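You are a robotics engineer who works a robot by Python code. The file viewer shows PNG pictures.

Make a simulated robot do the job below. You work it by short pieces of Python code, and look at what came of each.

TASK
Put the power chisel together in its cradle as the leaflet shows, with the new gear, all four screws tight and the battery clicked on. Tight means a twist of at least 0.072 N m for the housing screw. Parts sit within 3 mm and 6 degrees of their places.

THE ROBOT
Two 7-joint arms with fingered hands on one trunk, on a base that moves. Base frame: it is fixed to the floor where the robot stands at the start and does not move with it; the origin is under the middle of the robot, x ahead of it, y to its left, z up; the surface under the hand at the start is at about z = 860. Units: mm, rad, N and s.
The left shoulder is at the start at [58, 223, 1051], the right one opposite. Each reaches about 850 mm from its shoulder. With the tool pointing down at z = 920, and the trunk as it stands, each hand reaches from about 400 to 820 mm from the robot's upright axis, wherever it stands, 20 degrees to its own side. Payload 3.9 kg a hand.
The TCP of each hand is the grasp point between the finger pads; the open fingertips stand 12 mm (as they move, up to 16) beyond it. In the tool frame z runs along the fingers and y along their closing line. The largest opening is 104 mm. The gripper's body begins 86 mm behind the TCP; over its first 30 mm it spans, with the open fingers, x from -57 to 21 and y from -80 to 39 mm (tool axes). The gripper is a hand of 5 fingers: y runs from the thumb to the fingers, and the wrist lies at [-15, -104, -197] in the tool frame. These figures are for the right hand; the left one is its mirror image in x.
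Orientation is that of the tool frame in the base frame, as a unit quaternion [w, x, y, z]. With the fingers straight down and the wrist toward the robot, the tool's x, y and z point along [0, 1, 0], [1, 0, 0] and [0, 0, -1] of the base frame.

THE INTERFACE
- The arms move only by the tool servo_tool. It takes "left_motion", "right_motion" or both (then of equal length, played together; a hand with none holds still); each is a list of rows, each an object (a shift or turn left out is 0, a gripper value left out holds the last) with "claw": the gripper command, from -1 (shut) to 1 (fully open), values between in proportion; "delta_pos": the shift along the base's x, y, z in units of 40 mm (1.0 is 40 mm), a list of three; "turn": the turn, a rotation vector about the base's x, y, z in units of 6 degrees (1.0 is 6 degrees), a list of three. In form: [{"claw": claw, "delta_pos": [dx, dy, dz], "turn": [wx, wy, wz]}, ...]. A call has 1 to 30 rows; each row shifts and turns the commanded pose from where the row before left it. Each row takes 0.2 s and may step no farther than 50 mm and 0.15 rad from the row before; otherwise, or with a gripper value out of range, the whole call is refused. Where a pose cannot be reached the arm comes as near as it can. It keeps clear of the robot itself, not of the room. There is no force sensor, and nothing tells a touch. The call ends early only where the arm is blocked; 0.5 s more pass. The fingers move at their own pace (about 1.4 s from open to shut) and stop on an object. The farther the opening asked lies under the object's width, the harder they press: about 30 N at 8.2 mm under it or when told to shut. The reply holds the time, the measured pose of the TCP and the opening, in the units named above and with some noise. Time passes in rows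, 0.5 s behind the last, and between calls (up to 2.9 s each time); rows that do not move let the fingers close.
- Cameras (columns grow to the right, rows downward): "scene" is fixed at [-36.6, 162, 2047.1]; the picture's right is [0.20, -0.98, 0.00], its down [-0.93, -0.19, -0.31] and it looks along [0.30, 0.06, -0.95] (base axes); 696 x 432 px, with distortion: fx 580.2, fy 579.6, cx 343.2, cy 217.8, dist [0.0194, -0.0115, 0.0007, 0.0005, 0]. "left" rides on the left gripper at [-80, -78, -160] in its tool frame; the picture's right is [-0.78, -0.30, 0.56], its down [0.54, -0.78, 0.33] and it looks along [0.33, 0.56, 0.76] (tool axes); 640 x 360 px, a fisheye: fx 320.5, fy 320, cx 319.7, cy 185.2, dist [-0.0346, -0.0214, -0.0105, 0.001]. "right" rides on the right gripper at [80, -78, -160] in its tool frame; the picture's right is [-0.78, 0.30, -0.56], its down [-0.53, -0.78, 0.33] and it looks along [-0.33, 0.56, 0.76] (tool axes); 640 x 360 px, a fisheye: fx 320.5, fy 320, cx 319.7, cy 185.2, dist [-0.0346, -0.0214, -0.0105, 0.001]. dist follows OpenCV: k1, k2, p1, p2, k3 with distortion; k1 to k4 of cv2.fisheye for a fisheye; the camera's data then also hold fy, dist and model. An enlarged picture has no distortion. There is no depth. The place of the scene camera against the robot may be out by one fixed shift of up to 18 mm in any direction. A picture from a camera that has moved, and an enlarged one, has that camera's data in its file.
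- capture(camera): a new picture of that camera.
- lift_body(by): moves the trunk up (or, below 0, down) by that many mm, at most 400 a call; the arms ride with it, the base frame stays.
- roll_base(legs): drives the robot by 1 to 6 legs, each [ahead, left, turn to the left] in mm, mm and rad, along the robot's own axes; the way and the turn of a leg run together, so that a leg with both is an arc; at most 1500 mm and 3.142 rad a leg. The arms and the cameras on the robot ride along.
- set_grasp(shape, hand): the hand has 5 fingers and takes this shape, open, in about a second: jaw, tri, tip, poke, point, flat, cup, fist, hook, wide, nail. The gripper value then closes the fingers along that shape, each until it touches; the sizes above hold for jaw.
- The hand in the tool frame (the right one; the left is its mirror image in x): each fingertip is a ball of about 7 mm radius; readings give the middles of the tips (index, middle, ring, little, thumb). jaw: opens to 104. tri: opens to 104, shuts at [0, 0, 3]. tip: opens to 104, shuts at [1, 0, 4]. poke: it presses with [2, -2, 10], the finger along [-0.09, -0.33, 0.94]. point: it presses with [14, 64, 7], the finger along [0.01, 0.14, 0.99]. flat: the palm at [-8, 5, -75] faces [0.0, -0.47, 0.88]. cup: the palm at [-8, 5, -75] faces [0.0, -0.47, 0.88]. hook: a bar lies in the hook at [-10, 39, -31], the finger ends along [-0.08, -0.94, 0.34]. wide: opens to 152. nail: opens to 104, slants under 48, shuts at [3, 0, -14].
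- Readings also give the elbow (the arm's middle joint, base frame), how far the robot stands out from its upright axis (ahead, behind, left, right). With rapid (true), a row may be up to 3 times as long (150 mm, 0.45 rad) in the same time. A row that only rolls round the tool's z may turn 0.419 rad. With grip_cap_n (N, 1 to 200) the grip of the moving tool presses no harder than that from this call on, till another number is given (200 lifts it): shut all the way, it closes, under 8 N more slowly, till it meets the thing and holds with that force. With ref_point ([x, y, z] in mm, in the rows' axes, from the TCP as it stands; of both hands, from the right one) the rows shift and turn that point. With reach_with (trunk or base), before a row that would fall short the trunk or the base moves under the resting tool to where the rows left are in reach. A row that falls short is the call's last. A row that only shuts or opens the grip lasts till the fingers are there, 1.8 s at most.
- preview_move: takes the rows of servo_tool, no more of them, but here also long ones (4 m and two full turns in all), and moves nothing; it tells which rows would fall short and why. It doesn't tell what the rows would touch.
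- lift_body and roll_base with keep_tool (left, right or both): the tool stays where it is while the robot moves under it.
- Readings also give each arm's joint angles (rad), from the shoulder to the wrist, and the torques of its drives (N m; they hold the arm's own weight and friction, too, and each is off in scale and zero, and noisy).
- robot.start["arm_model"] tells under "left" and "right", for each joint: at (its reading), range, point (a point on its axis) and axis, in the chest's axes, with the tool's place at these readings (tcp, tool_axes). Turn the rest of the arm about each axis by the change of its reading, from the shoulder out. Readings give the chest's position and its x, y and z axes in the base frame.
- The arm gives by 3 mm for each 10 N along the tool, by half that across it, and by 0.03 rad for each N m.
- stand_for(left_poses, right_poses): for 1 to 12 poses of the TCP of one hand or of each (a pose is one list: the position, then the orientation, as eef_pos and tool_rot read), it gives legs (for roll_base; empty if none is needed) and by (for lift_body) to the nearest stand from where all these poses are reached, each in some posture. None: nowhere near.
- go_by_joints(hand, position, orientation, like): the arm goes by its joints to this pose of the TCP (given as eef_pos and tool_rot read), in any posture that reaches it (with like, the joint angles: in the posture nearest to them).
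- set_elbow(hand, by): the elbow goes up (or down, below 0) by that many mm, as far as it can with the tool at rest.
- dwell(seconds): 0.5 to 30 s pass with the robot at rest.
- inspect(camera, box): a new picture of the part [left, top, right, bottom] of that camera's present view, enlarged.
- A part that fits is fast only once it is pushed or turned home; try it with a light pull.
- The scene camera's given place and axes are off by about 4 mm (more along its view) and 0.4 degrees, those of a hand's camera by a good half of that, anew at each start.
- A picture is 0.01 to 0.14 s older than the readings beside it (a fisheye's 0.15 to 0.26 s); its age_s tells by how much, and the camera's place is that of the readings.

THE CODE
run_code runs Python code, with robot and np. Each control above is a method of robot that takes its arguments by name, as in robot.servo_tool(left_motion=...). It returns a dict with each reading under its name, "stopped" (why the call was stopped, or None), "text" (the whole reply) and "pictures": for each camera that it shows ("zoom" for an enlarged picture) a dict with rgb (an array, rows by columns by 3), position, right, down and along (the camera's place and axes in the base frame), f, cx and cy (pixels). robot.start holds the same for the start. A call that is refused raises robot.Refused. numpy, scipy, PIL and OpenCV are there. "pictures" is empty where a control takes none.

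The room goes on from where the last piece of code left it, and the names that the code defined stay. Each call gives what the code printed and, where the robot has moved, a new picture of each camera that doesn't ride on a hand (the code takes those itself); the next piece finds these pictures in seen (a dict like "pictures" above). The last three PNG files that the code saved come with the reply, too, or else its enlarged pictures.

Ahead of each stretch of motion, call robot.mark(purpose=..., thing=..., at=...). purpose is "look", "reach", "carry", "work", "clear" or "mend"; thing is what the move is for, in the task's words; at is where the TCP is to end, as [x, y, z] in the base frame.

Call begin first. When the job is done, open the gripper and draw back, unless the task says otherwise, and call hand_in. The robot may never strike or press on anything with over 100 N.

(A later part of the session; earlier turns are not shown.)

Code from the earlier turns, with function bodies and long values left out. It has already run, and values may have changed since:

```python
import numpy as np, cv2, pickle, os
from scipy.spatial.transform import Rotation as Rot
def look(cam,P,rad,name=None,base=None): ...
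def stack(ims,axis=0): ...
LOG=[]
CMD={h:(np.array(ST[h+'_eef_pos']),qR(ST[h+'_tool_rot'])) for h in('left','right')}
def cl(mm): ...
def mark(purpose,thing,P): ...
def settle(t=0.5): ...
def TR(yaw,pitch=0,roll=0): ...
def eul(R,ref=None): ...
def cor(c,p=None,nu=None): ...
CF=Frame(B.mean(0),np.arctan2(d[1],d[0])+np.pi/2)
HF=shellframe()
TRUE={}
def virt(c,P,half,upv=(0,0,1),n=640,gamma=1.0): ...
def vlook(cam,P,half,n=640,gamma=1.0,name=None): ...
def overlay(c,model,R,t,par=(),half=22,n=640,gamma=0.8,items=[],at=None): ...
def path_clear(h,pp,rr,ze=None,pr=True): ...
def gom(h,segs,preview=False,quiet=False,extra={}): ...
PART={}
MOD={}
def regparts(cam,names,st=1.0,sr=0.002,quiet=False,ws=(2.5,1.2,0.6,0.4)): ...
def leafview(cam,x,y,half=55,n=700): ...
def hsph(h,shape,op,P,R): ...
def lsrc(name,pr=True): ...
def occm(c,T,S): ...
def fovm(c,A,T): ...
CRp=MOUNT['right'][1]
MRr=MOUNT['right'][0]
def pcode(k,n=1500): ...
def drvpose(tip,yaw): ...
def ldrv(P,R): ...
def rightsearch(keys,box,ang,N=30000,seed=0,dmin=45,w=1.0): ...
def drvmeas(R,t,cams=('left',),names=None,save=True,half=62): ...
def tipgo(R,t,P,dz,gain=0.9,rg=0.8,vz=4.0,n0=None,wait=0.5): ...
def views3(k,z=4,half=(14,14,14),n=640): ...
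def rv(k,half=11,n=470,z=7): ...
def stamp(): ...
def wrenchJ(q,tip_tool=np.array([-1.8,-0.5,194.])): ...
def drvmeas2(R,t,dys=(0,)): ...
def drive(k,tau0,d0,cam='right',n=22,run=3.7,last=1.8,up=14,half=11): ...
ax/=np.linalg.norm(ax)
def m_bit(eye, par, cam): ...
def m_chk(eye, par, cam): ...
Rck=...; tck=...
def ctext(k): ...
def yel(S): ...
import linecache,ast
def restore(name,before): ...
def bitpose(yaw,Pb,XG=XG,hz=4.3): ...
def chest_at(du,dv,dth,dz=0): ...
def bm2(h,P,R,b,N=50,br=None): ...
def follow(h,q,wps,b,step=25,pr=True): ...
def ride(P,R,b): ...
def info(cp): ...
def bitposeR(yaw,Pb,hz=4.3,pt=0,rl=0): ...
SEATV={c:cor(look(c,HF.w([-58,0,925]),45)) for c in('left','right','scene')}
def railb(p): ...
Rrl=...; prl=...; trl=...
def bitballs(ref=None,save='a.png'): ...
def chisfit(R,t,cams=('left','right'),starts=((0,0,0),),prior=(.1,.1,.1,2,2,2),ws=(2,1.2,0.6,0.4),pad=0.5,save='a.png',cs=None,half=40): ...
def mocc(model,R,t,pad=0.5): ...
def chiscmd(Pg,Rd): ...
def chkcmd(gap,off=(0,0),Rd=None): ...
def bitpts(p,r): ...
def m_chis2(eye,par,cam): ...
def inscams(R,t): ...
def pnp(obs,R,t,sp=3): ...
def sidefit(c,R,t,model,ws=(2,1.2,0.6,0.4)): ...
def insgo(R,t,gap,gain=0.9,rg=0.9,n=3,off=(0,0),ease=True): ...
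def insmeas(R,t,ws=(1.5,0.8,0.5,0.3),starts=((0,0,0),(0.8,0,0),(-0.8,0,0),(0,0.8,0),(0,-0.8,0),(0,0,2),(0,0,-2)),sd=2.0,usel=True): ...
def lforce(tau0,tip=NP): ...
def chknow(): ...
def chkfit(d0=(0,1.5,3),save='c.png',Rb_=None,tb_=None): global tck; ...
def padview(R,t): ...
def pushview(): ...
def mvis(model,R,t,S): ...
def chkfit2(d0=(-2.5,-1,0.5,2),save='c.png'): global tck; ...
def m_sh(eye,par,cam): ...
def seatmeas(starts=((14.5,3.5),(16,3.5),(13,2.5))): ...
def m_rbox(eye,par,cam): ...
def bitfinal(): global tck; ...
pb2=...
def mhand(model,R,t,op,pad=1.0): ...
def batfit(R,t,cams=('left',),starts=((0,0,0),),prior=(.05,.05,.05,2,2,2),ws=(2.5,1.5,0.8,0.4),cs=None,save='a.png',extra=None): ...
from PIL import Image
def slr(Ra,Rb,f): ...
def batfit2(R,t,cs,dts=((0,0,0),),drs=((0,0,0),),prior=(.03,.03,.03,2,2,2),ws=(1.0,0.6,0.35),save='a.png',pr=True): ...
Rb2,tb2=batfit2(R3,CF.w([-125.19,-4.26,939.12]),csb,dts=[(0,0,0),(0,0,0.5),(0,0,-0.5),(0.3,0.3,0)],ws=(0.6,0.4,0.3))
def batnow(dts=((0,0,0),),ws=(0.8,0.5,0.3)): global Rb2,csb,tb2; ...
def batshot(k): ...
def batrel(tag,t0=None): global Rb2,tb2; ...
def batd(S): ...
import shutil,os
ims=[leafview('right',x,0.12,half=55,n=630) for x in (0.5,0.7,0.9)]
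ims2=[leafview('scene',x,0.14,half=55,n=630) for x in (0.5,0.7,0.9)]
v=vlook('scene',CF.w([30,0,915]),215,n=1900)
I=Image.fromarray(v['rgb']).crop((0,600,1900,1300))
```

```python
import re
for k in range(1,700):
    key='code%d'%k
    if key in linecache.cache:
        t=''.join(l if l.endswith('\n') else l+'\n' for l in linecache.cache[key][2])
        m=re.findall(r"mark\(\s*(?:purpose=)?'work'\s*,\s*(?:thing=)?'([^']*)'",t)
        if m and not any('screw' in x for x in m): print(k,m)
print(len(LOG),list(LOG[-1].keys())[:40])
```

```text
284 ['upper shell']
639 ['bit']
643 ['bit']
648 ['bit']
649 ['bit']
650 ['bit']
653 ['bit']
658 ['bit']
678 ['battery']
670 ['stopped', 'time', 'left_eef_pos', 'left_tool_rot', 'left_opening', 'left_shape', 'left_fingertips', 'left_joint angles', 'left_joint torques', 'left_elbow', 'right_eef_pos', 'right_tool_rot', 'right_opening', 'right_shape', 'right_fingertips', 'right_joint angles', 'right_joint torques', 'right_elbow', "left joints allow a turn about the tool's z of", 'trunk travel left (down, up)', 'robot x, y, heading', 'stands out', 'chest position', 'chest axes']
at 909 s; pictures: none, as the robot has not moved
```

```python
for k in range(618,624):
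    try: print('-----',k); pcode(k,900)
    except Exception as e: print(k,e)
_=lsrc('railb')
TRUE['left']=(CF.R@np.array([-1.5,-2.5,-2.2]),TRUE['left'][1])
bl=regparts('left',['boltFL','boltBL','boltFR','boltBR','blk','Lhn','Lhf','Lnn','Ldn'])
cL=cor(look('left',tb2+[0,0,20],50)); cS=cor(look('scene',tb2+[0,0,20],50))
stack([overlay(c,m_rbox,Rrl,CF.w([-123.35,-0.32,926.8]),pb2,half=45,n=950,at=trl+CF.R@[0,0,18],gamma=0.55) for c in (cL,cS)],1).save('a.png')
```

```text
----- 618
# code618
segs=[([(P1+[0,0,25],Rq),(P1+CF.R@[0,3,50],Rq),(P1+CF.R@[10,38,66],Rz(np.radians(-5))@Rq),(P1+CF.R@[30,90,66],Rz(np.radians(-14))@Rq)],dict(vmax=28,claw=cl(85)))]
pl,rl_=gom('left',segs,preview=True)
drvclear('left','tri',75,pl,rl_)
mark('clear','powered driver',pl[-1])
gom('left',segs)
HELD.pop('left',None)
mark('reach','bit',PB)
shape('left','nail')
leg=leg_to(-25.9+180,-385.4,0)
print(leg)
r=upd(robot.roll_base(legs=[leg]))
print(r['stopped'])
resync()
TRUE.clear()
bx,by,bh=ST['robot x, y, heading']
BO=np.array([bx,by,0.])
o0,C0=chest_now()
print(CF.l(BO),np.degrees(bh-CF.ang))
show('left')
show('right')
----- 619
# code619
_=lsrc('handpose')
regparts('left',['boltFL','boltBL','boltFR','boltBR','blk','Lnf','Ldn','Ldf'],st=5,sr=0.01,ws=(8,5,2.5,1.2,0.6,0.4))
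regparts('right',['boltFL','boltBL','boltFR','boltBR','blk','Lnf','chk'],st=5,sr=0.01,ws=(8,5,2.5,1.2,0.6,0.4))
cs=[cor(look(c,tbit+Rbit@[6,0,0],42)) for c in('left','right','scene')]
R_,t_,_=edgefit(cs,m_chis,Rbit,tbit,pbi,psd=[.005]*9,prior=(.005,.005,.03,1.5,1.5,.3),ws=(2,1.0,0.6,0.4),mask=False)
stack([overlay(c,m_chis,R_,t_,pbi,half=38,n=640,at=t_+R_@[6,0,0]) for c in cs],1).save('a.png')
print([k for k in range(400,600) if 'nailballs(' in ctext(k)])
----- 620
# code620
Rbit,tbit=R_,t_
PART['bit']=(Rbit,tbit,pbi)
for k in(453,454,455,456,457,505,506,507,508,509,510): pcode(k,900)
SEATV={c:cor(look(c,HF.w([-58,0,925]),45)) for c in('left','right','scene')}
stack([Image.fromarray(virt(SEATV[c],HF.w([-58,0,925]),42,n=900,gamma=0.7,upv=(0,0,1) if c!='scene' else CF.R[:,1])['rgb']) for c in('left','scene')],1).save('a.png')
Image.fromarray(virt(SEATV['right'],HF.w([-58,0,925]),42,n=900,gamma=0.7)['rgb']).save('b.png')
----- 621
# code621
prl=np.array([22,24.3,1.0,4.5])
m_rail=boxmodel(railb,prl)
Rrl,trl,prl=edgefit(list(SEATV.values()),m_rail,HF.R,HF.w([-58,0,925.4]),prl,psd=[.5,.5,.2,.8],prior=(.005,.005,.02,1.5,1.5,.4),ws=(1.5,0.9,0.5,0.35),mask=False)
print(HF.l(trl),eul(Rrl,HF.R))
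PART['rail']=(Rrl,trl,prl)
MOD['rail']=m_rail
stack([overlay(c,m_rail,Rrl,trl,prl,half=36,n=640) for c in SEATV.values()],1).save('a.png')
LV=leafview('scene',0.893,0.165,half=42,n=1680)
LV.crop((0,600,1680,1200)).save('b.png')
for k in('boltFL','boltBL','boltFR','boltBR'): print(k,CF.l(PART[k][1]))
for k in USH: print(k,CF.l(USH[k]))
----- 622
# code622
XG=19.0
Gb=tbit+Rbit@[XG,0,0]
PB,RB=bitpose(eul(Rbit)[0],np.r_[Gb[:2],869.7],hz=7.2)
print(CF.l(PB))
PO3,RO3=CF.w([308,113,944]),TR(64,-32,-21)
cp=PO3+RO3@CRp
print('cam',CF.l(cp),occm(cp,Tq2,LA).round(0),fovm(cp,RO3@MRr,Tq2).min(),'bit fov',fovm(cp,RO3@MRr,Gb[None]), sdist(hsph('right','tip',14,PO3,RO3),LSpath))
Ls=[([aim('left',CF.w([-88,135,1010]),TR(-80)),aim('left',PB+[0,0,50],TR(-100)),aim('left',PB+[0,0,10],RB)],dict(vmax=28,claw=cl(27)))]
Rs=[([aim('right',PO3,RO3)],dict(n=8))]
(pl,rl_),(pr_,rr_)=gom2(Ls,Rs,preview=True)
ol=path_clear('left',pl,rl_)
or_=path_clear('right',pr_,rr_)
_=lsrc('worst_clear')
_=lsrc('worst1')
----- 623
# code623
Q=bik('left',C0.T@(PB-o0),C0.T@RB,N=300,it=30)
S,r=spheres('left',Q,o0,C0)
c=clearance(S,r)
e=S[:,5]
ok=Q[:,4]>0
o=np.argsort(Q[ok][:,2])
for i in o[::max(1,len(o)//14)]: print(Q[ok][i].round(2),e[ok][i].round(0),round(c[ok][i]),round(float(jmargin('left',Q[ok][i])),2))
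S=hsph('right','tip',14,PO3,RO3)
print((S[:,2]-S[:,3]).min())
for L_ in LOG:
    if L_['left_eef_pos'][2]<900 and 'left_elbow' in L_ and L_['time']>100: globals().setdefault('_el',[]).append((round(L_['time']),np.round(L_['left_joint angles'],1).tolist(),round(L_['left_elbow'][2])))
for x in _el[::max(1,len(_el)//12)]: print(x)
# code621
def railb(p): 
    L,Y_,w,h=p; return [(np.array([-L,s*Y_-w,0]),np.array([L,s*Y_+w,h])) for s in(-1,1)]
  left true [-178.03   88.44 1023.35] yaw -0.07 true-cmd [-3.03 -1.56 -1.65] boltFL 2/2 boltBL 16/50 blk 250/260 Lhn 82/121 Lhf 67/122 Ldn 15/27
at 909 s; pictures: a.png
```

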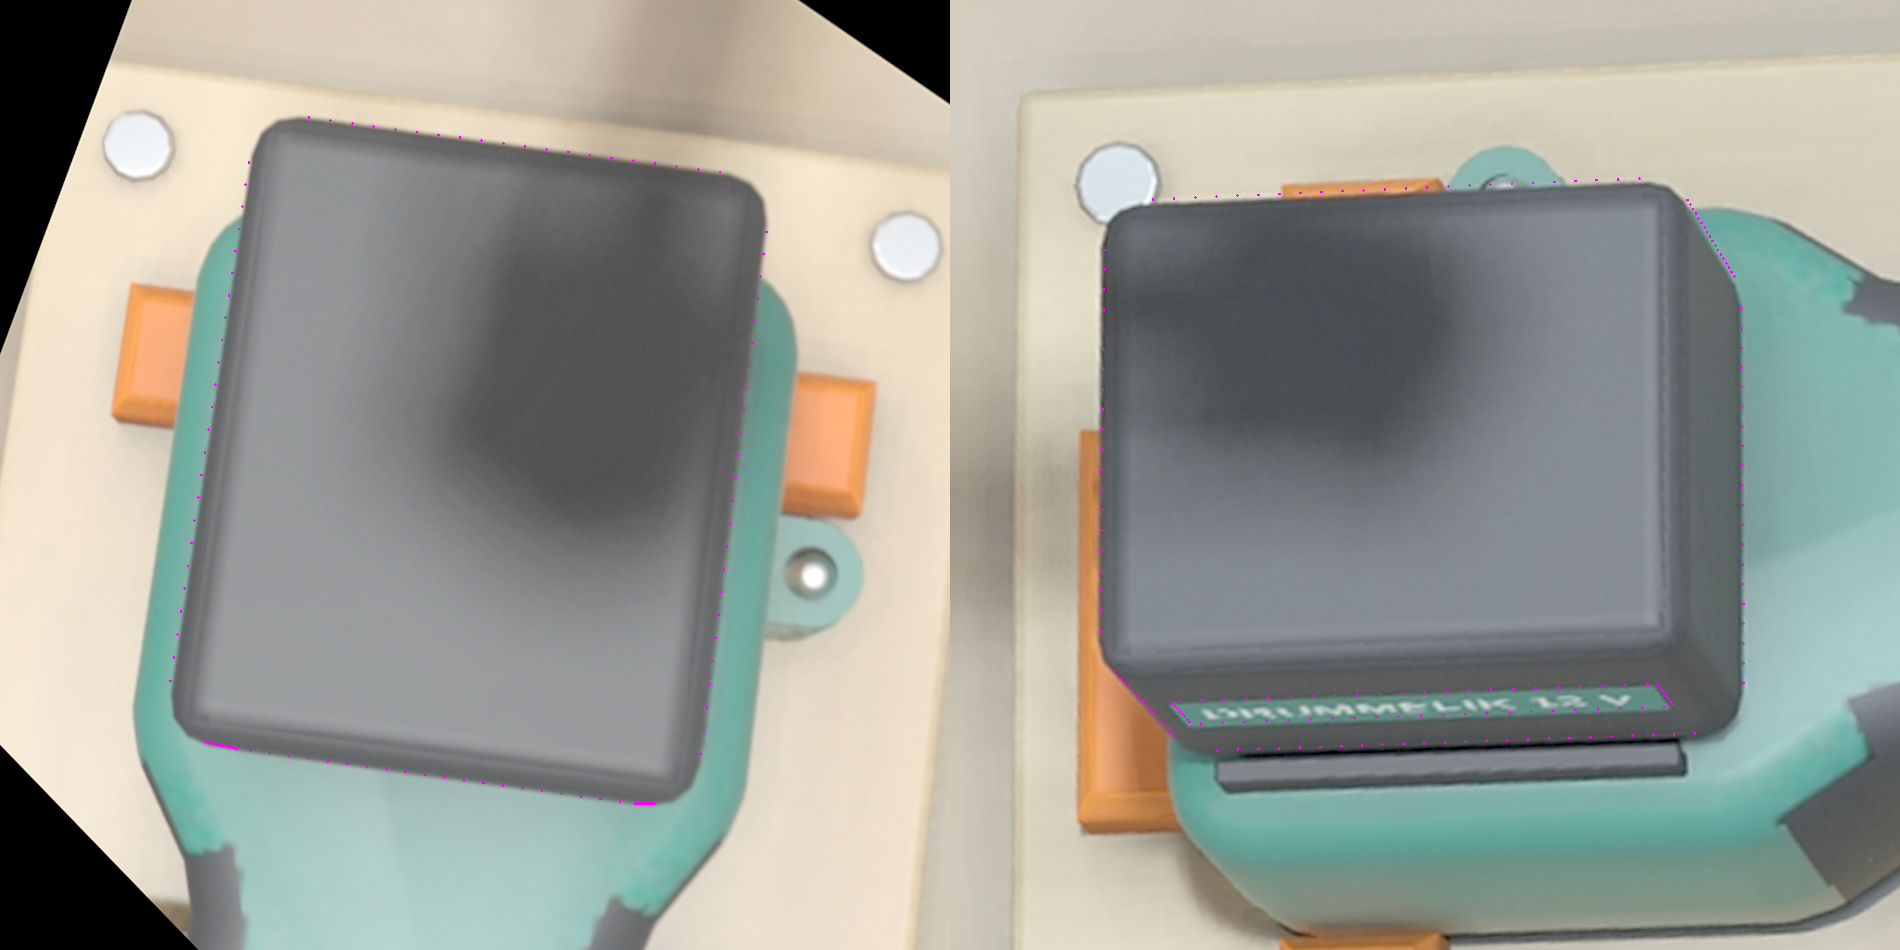

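```python
ims=[]
for c in('left','scene'):
    ims.append(overlay(SEATV[c],MOD['rail'],Rrl,trl,prl,half=32,n=950,gamma=0.7))
stack(ims,1).save('a.png')
overlay(SEATV['right'],MOD['rail'],Rrl,trl,prl,half=34,n=1200,gamma=0.7).save('b.png')
for c in SEATV: print(c,CF.l(SEATV[c]['position']))
```

```text
left [-144.54   -5.64 1279.06]
right [ 507.75   -7.54 1027.98]
scene [  68.68 -273.47 2050.91]
at 909 s; pictures: a.png, b.png
```

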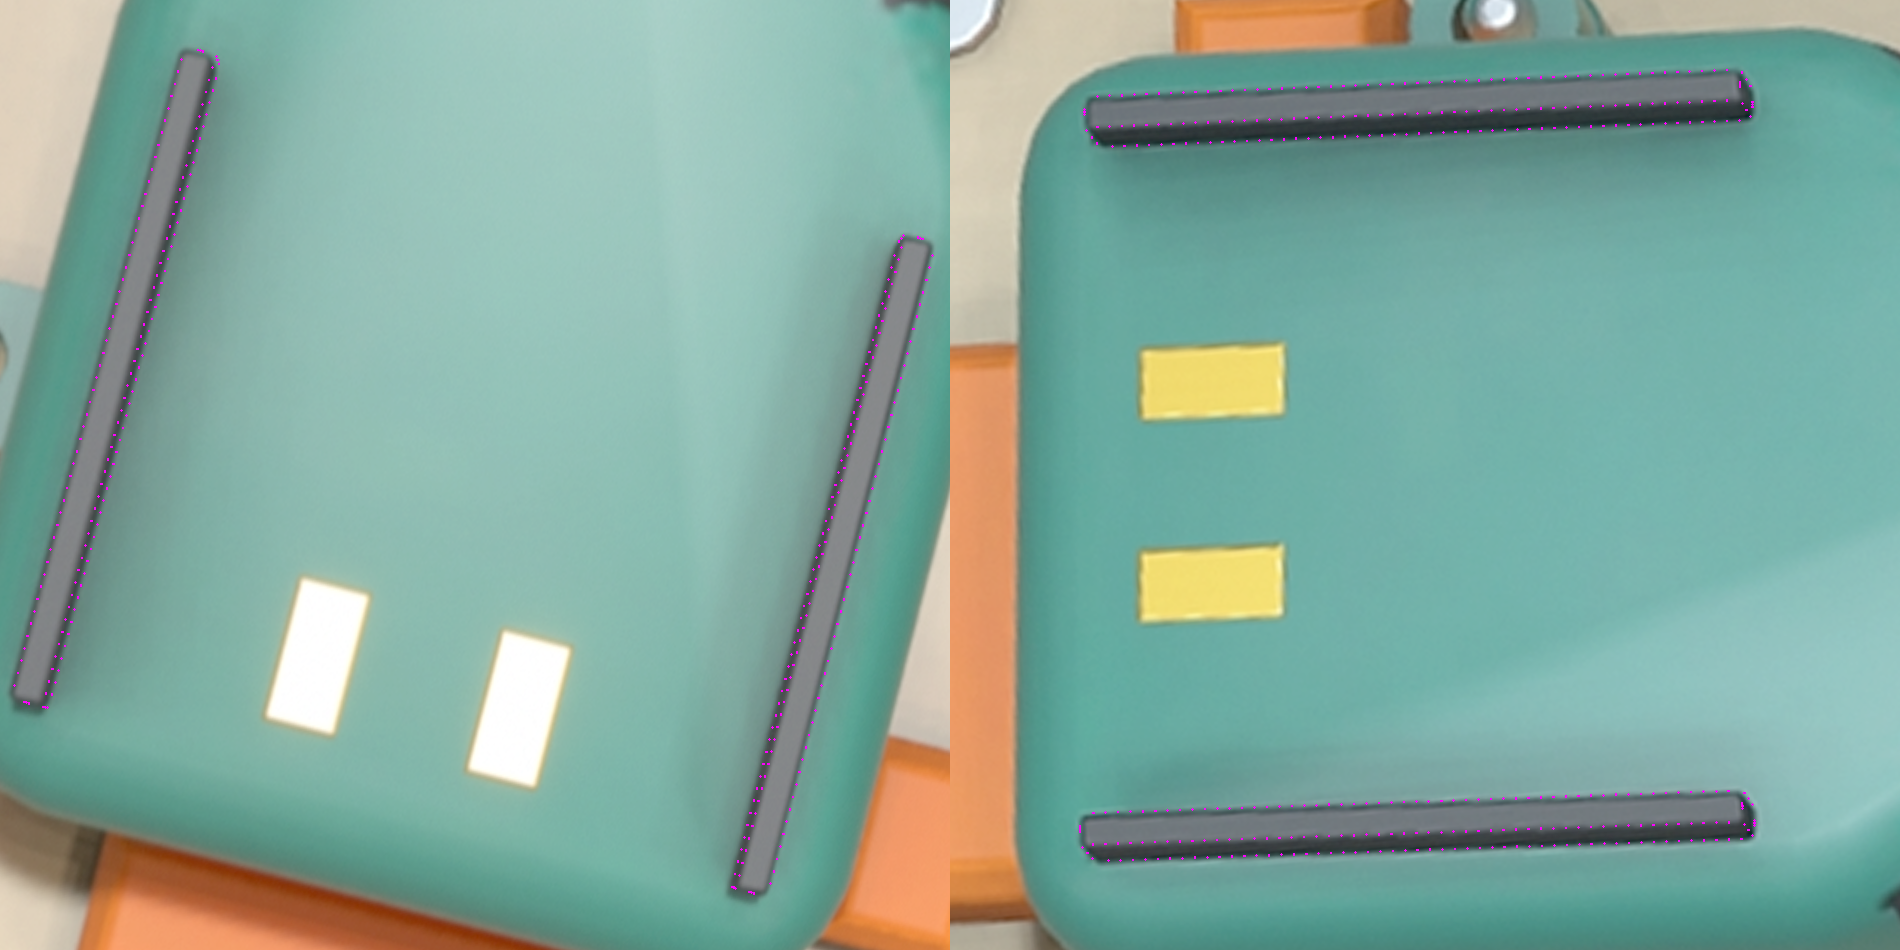

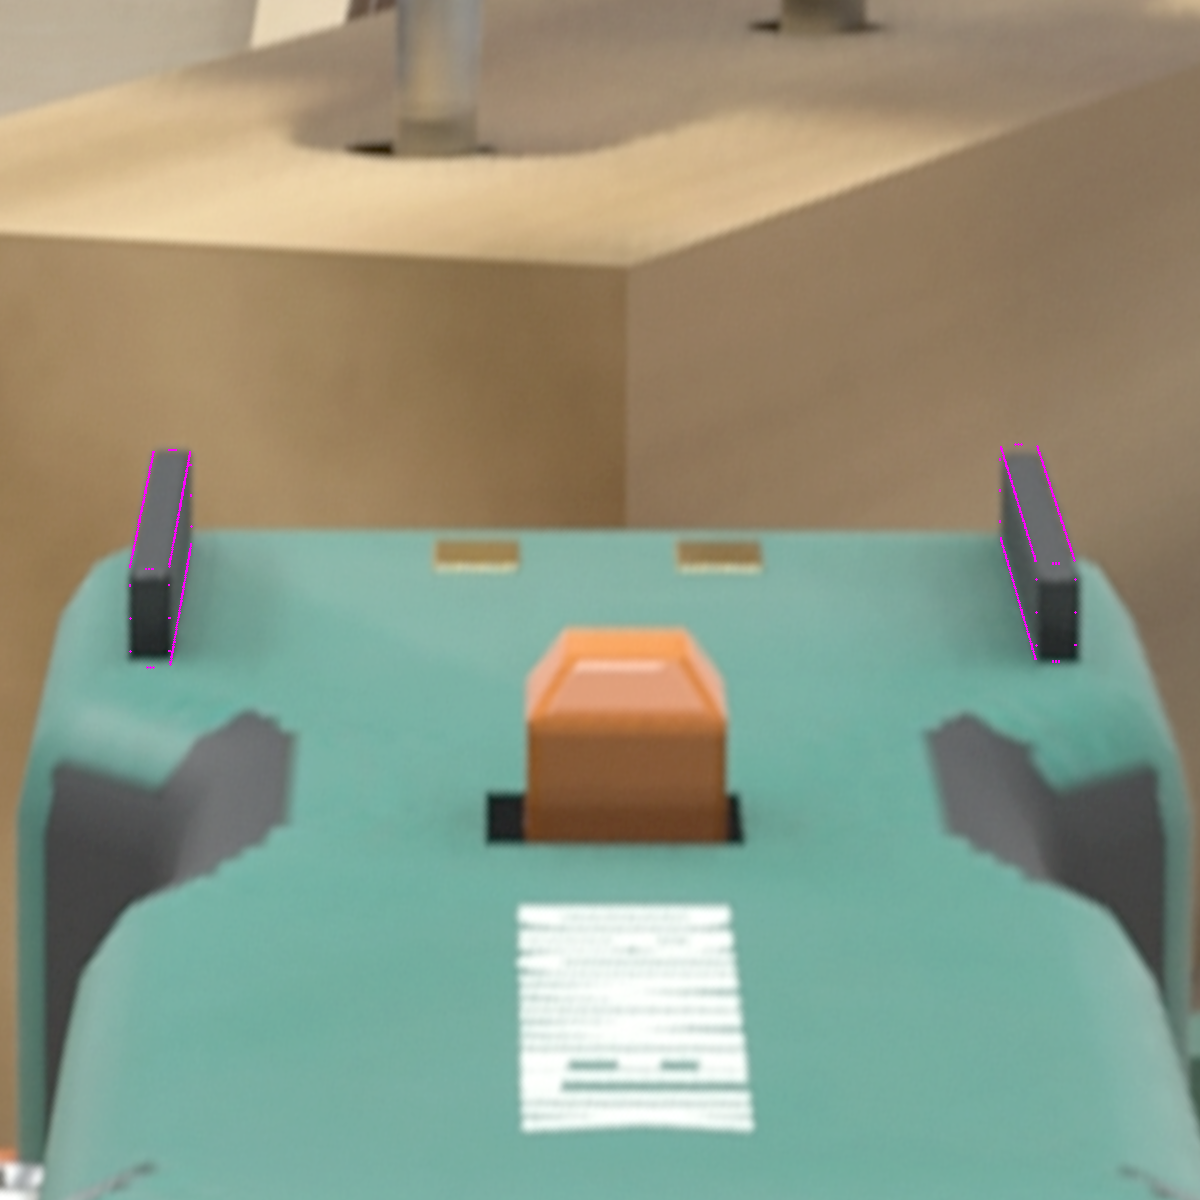

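```python
_=lsrc('fovm'); _=lsrc('TR')
pc,Rc=CMD['right']; print(CF.l(pc),CF.l(pc+Rc@CRp))
T=np.array([trl+CF.R@[28,y,z] for y in(-28,28) for z in(0,42)]+[tck+Rck@[55,0,0]])
res=[]
for yaw in(70,76,82,88):
  for pt in(-32,-38,-26):
    for ro in(-21,-27,-15):
      R=TR(yaw,pt,ro)
      for cpos in([410,-20,1000],[420,-25,1005],[400,-35,1005]):
        P=CF.w(cpos)-R@CRp; S=hsph('right','tip',60,P,R)
        f=fovm(CF.w(cpos),R@MRr,T).min(); ang=np.degrees(np.linalg.norm(Rot.from_matrix(R@Rc.T).as_rotvec()))
        if f>0: res.append((round(ang),yaw,pt,ro,cpos,round(float(f),1),CF.l(P).round(0).tolist(),round((S[:,2]-S[:,3]).min())))
res.sort(key=lambda a:a[0])
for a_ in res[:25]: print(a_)
```

```text
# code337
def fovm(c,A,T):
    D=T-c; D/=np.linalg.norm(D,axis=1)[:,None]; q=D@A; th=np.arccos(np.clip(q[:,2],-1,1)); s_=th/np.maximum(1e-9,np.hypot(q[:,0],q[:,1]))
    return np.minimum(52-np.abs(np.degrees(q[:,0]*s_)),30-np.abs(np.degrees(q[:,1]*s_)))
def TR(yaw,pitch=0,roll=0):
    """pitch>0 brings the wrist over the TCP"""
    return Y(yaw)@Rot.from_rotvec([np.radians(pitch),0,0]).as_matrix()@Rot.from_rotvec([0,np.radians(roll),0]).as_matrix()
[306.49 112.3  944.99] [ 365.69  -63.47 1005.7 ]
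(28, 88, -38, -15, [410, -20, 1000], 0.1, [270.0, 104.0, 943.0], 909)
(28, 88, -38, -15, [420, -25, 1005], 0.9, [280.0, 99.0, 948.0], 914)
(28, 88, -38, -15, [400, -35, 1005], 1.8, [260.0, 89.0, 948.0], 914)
at 909 s; pictures: none, as the robot has not moved
```

```python
A=Rc@MRr; print('cam axes in CF',CF.R.T@A)
for cpos in([400,-40,1000],[410,-30,1010],[420,-20,1020]):
  for a in(14,18,22,26):
    R=Rot.from_rotvec(A[:,0]*np.radians(a)).as_matrix()@Rc
    P=CF.w(cpos)-R@CRp; S=hsph('right','tip',60,P,R)
    f=fovm(CF.w(cpos),R@MRr,T).round(0)
    m,q=bm2('right',P,R,(0,0,0))
    print(cpos,a,f,CF.l(P).round(0),round((S[:,2]-S[:,3]).min()),round(float(m),2),'bit',round(float((np.linalg.norm(S[:,:3]-(tck+Rck@[55,0,0]),axis=1)-S[:,3]).min())))
```

```text
cam axes in CF [[ 0.38  0.81 -0.45]
 [ 0.39  0.3   0.87]
 [ 0.84 -0.51 -0.21]]
[400, -40, 1000] 14 [ -7. -11.  -2.  -6.  11.] [301. 124. 963.] 929 0.83 bit 149
[400, -40, 1000] 18 [-4. -7.  1. -2. 11.] [291. 119. 970.] 936 0.85 bit 142
[400, -40, 1000] 22 [-0. -3.  5.  2. 11.] [281. 113. 977.] 942 0.86 bit 135
[400, -40, 1000] 26 [ 3.  0.  9.  6. 11.] [272. 106. 985.] 949 0.87 bit 129
[410, -30, 1010] 14 [ -8. -11.  -3.  -6.   8.] [311. 134. 973.] 939 0.86 bit 165
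[410, -30, 1010] 18 [-4. -7.  1. -2.  8.] [301. 129. 980.] 946 0.88 bit 158
[410, -30, 1010] 22 [-1. -4.  4.  2.  8.] [291. 123. 987.] 952 0.89 bit 152
[410, -30, 1010] 26 [3. 0. 8. 5. 8.] [282. 116. 995.] 959 0.9 bit 146
[420, -20, 1020] 14 [ -8. -11.  -3.  -6.   5.] [321. 144. 983.] 949 0.89 bit 182
[420, -20, 1020] 18 [-4. -8.  0. -3.  5.] [311. 139. 990.] 956 0.91 bit 175
[420, -20, 1020] 22 [-1. -4.  4.  1.  5.] [301. 133. 997.] 962 0.92 bit 168
[420, -20, 1020] 26 [ 3. -0.  8.  5.  5.] [ 292.  126. 1005.] 969 0.93 bit 162
at 909 s; pictures: none, as the robot has not moved
```

```python
R=Rot.from_rotvec(A[:,0]*np.radians(32)).as_matrix()@Rc; cpos=[420,-35,1000]; P=CF.w(cpos)-R@CRp
print(CF.l(P),fovm(CF.w(cpos),R@MRr,T).round(0))
segs=[([(P,R)],dict(n=6,claw=cl(70)))]
pp,rr=gom('right',segs,preview=True); o_=path_clear('right',pp,rr)
print('low',[round((lambda S:(S[:,2]-S[:,3]).min())(hsph('right','tip',70,p,r))) for p,r in zip(pp,rr)])
S=hsph('right','tip',70,P,R); print('occl',occm(CF.w(cpos),T,S).round(0))
assert np.nanmin(o_[:,1])>0.3
mark('look','battery',P)
r=gom('right',segs); settle(0.5)
br=regparts('right',['blk','boltBR','boltFR','Lnn','Lnf'],st=2,sr=0.005,ws=(5,2.5,1.2,0.6,0.4))
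cRr=cor(look('right',trl+CF.R@[25,0,18],40))
I=overlay(cRr,m_rbox,Rrl,CF.w([-123.35,-0.32,926.8]),pb2,half=36,n=950,at=trl+CF.R@[25,0,18],gamma=0.6)
I2=overlay(cRr,MOD['rail'],Rrl,trl,prl,half=36,n=950,at=trl+CF.R@[25,0,18],gamma=0.6)
stack([I,I2],1).save('a.png')
```

```text
[278.97  99.83 995.84] [ 8.  5. 13. 11. 12.]
6 rows: every row is in reach
clr [207. 212. 222. 232. 237. 240. 240.] 
margin [0.67 0.69 0.74 0.77 0.68 0.62 0.6 ] 
elbow z [1054. 1063. 1062. 1045. 1034. 1029. 1027.] 
q end [ 0.44  0.69 -0.52  1.58  2.26 -0.88 -1.84]
low [912, 917, 926, 935, 945, 952, 956]
occl [11. 11. 11. 11. 11.]
right t 911.3 uvz [278.96 101.16 996.8 ] yaw 99.53 err [-0.02  1.34  0.96] [ 0.17  0.02 -0.18] open 70.8 tip stopped None
   q [ 0.42  0.67 -0.47  1.58  2.22 -0.91 -1.81] tau [10.27  7.55  4.96  4.67  0.94  0.19  0.05] elbow [ 582. -252. 1022.]
   tips [[0.1, 42.5, 4.1], [-8.6, -3.5, -47.3], [-25.0, -7.1, -55.0], [-34.9, -7.9, -63.3], [-0.1, -42.9, 3.2]]
  right true [279.65 101.56 996.15] yaw 99.49 true-cmd [0.68 1.73 0.31] blk 255/260 boltBR 47/50 boltFR 50/50 Lnn 67/115 Lnf 63/116
at 912 s; pictures: scene, a.png
```

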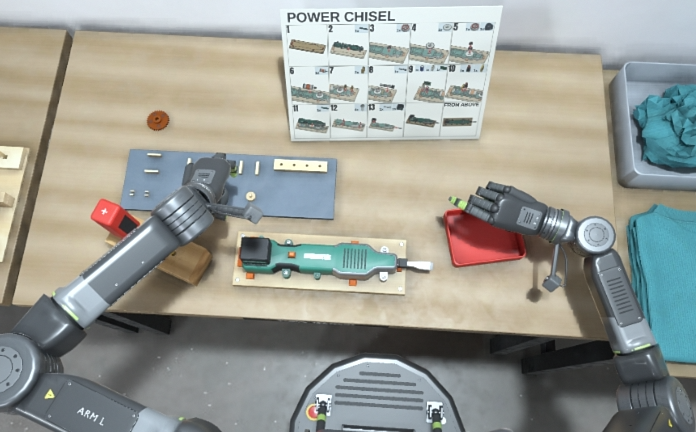

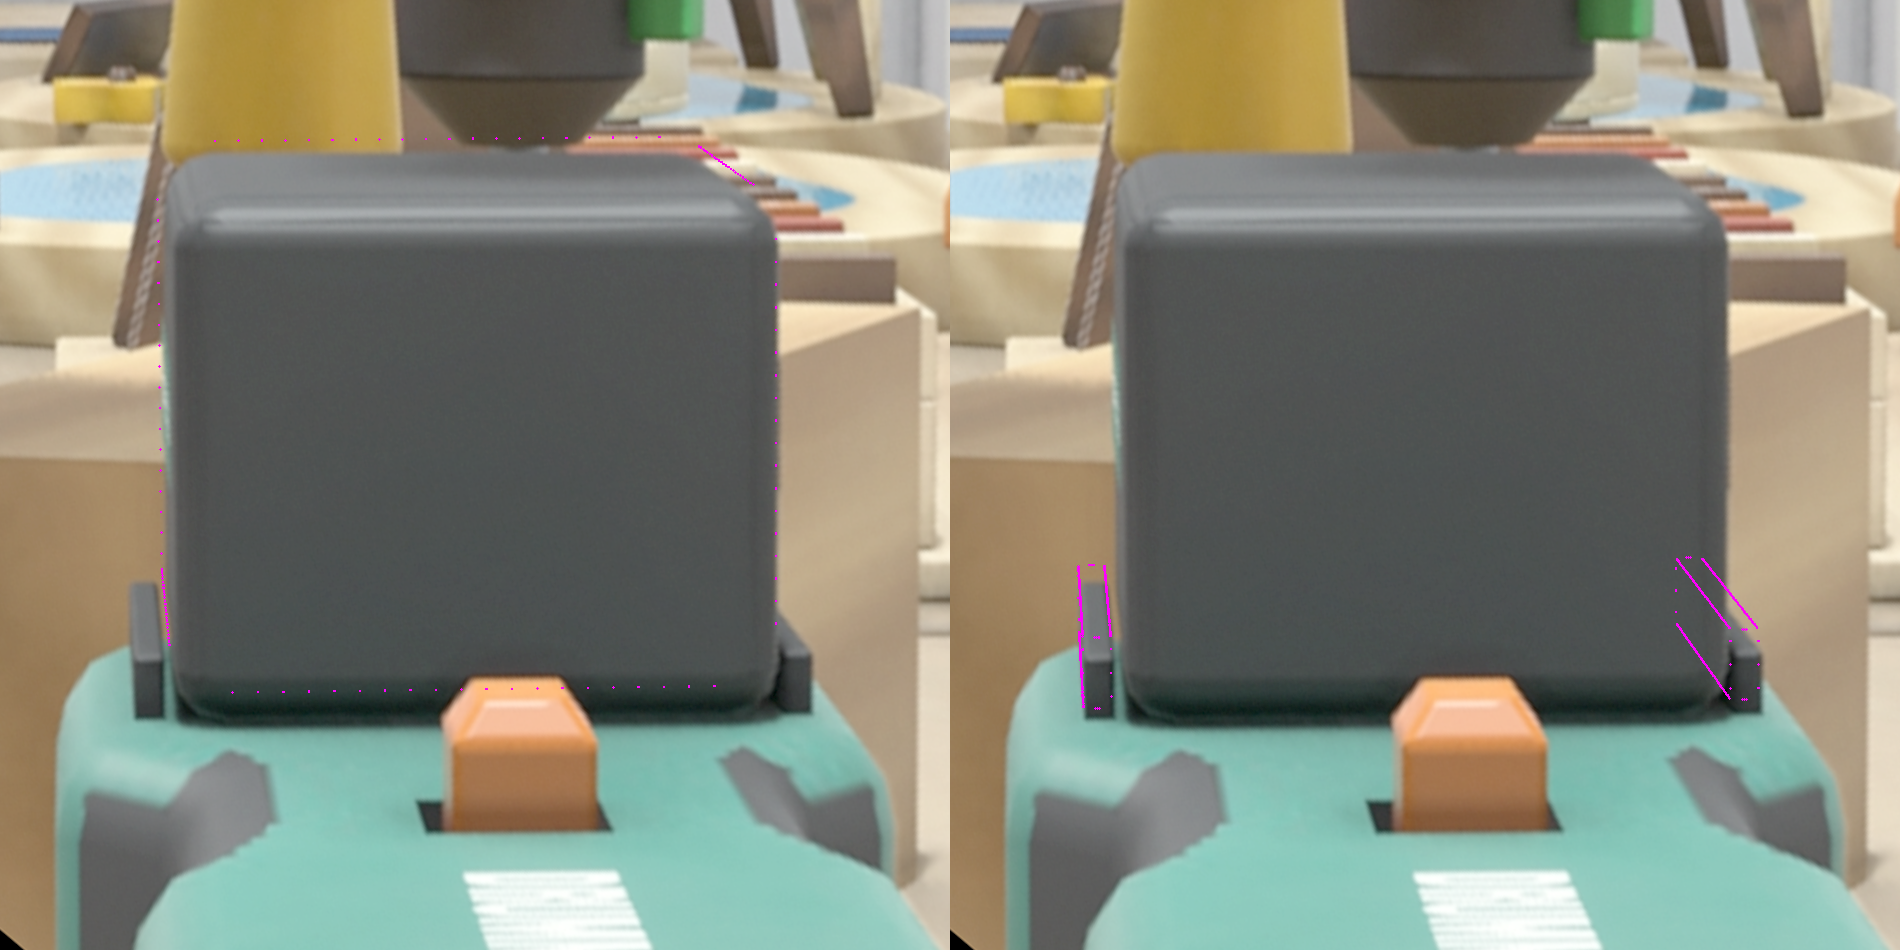

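```python
acc=[]
for i in range(4):
    c=cor(look('right',trl+CF.R@[25,0,4],32,base=br)); c.update({a:cor(br)[a] for a in('position','right','down','along')})
    v=virt(c,trl+CF.R@[25,0,3],30,n=1800,gamma=1.0,upv=(0,0,1)); acc.append(v['rgb'].astype(float))
M=np.mean(acc,0)
G=(255*np.clip((M/255)**0.5*1.15,0,1)).astype(np.uint8)[600:1250]
Image.fromarray(G).save('a.png')
g=M.mean(2)
def prof(x0,x1,y0,y1): return g[y0:y1,x0:x1].mean(1)
import matplotlib; matplotlib.use('Agg'); import matplotlib.pyplot as plt
fig,ax=plt.subplots(figsize=(14,7))
for x0,x1 in((128,160),(400,700),(1250,1450),(1590,1625)): ax.plot(np.arange(850,1120),prof(x0,x1,850,1120),label=str(x0))
ax.legend(); ax.grid(); ax.set_xticks(np.arange(850,1120,15)); fig.savefig('b.png',dpi=100); plt.close(fig)
print(CF.l(c['position']))
```

```text
Traceback (most recent call last):
  File "code695", line 10, in <module>
    import matplotlib; matplotlib.use('Agg'); import matplotlib.pyplot as plt
    ^^^^^^^^^^^^^^^^^
ModuleNotFoundError: No module named 'matplotlib'
at 912 s; pictures: a.png
```

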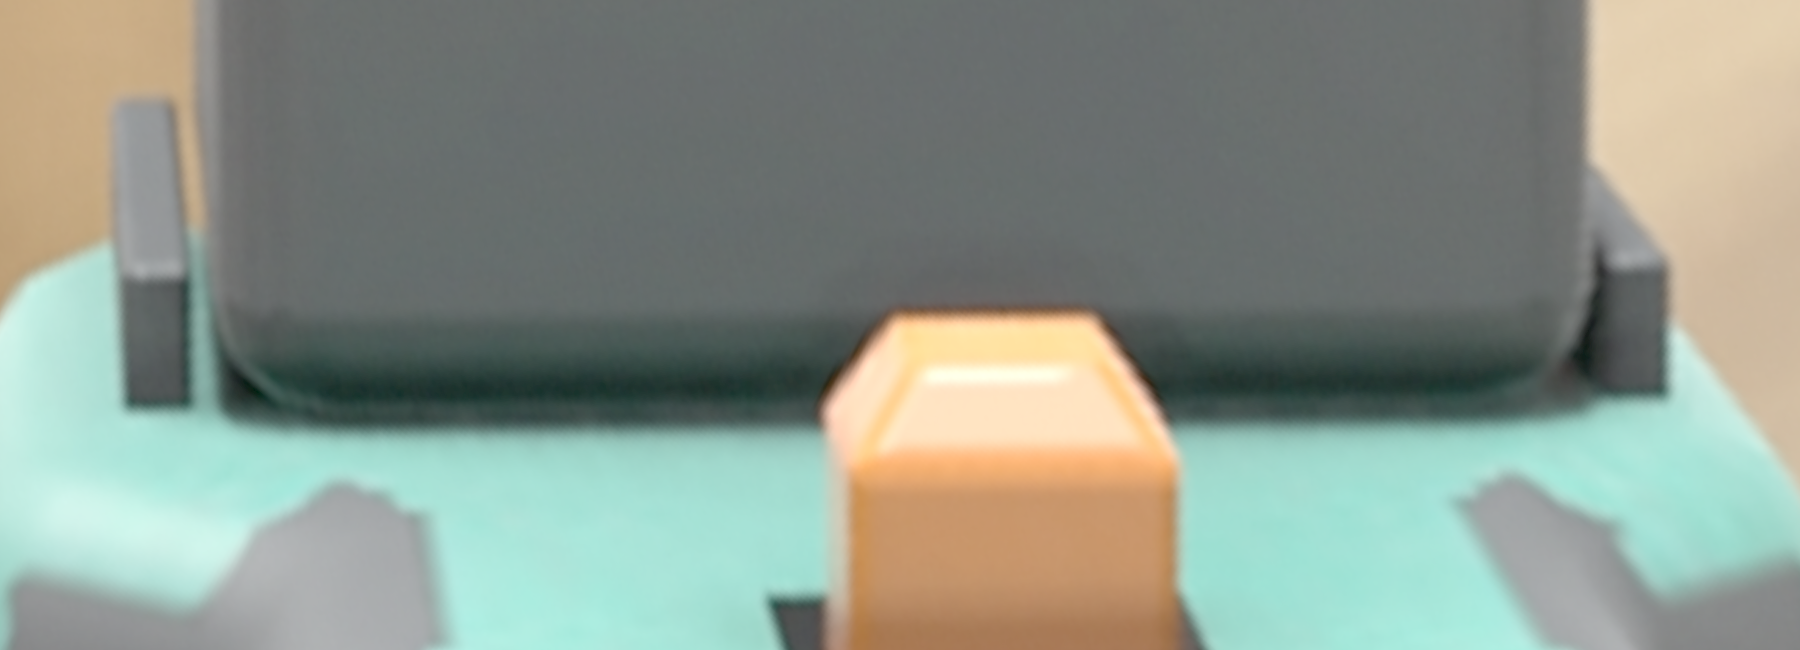

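```python
print({k:(HF.l(v[1]).round(1).tolist(),np.round(eul(v[0],HF.R),1).tolist(),np.round(v[2],1).tolist()) for k,v in PART.items() if k in('g1','g2','brgA','yellow','cap','motor','cam','plunger','chk')})
for n in('plunger','pl0','cam','g1'):
    f=MOD[n]; print(n,f.__name__)
    try: _=lsrc(f.__name__)
    except Exception as e: print(e)
stack([leafview('scene',x,y,half=42,n=640) for x,y in((0.5,0.74),(0.7,0.74),(0.9,0.74))],1).save('a.png')
stack([leafview('scene',x,y,half=42,n=640) for x,y in((0.1,0.45),(0.3,0.45),(0.5,0.45))],1).save('b.png')
stack([leafview('right',x,y,half=42,n=950) for x,y in((0.3,0.45),(0.5,0.45))],1).save('c.png')
```

```text
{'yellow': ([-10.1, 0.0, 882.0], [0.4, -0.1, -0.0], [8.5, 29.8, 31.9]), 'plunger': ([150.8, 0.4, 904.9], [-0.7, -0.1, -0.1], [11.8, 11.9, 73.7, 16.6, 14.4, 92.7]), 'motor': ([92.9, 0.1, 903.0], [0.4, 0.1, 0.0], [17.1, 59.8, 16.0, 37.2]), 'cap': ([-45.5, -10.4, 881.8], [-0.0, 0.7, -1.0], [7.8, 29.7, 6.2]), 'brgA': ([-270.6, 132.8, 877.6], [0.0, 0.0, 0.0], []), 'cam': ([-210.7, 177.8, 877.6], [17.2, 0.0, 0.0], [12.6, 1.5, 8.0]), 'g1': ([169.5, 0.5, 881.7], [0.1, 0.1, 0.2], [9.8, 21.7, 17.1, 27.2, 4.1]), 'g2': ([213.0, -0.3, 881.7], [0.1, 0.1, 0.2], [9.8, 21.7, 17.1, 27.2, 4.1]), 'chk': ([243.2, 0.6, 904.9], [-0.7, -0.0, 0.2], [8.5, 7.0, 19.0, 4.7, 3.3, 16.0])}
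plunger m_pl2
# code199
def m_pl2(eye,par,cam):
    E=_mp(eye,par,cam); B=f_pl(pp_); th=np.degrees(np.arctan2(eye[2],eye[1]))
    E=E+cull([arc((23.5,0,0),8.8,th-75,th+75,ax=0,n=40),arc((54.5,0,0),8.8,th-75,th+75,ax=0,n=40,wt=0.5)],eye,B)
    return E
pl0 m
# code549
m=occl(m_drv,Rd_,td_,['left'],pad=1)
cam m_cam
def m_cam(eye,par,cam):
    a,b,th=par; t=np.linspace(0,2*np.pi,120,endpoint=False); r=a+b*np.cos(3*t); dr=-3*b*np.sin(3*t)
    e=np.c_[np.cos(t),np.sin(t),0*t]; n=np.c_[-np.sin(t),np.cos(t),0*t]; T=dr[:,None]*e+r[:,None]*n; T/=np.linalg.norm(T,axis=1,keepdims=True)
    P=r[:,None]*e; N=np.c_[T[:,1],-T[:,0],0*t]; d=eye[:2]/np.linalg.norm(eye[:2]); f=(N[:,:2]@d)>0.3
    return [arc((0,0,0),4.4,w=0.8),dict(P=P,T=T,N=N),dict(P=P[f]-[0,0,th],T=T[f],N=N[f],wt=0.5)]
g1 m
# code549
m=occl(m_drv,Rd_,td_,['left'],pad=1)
at 912 s; pictures: a.png, b.png, c.png
```

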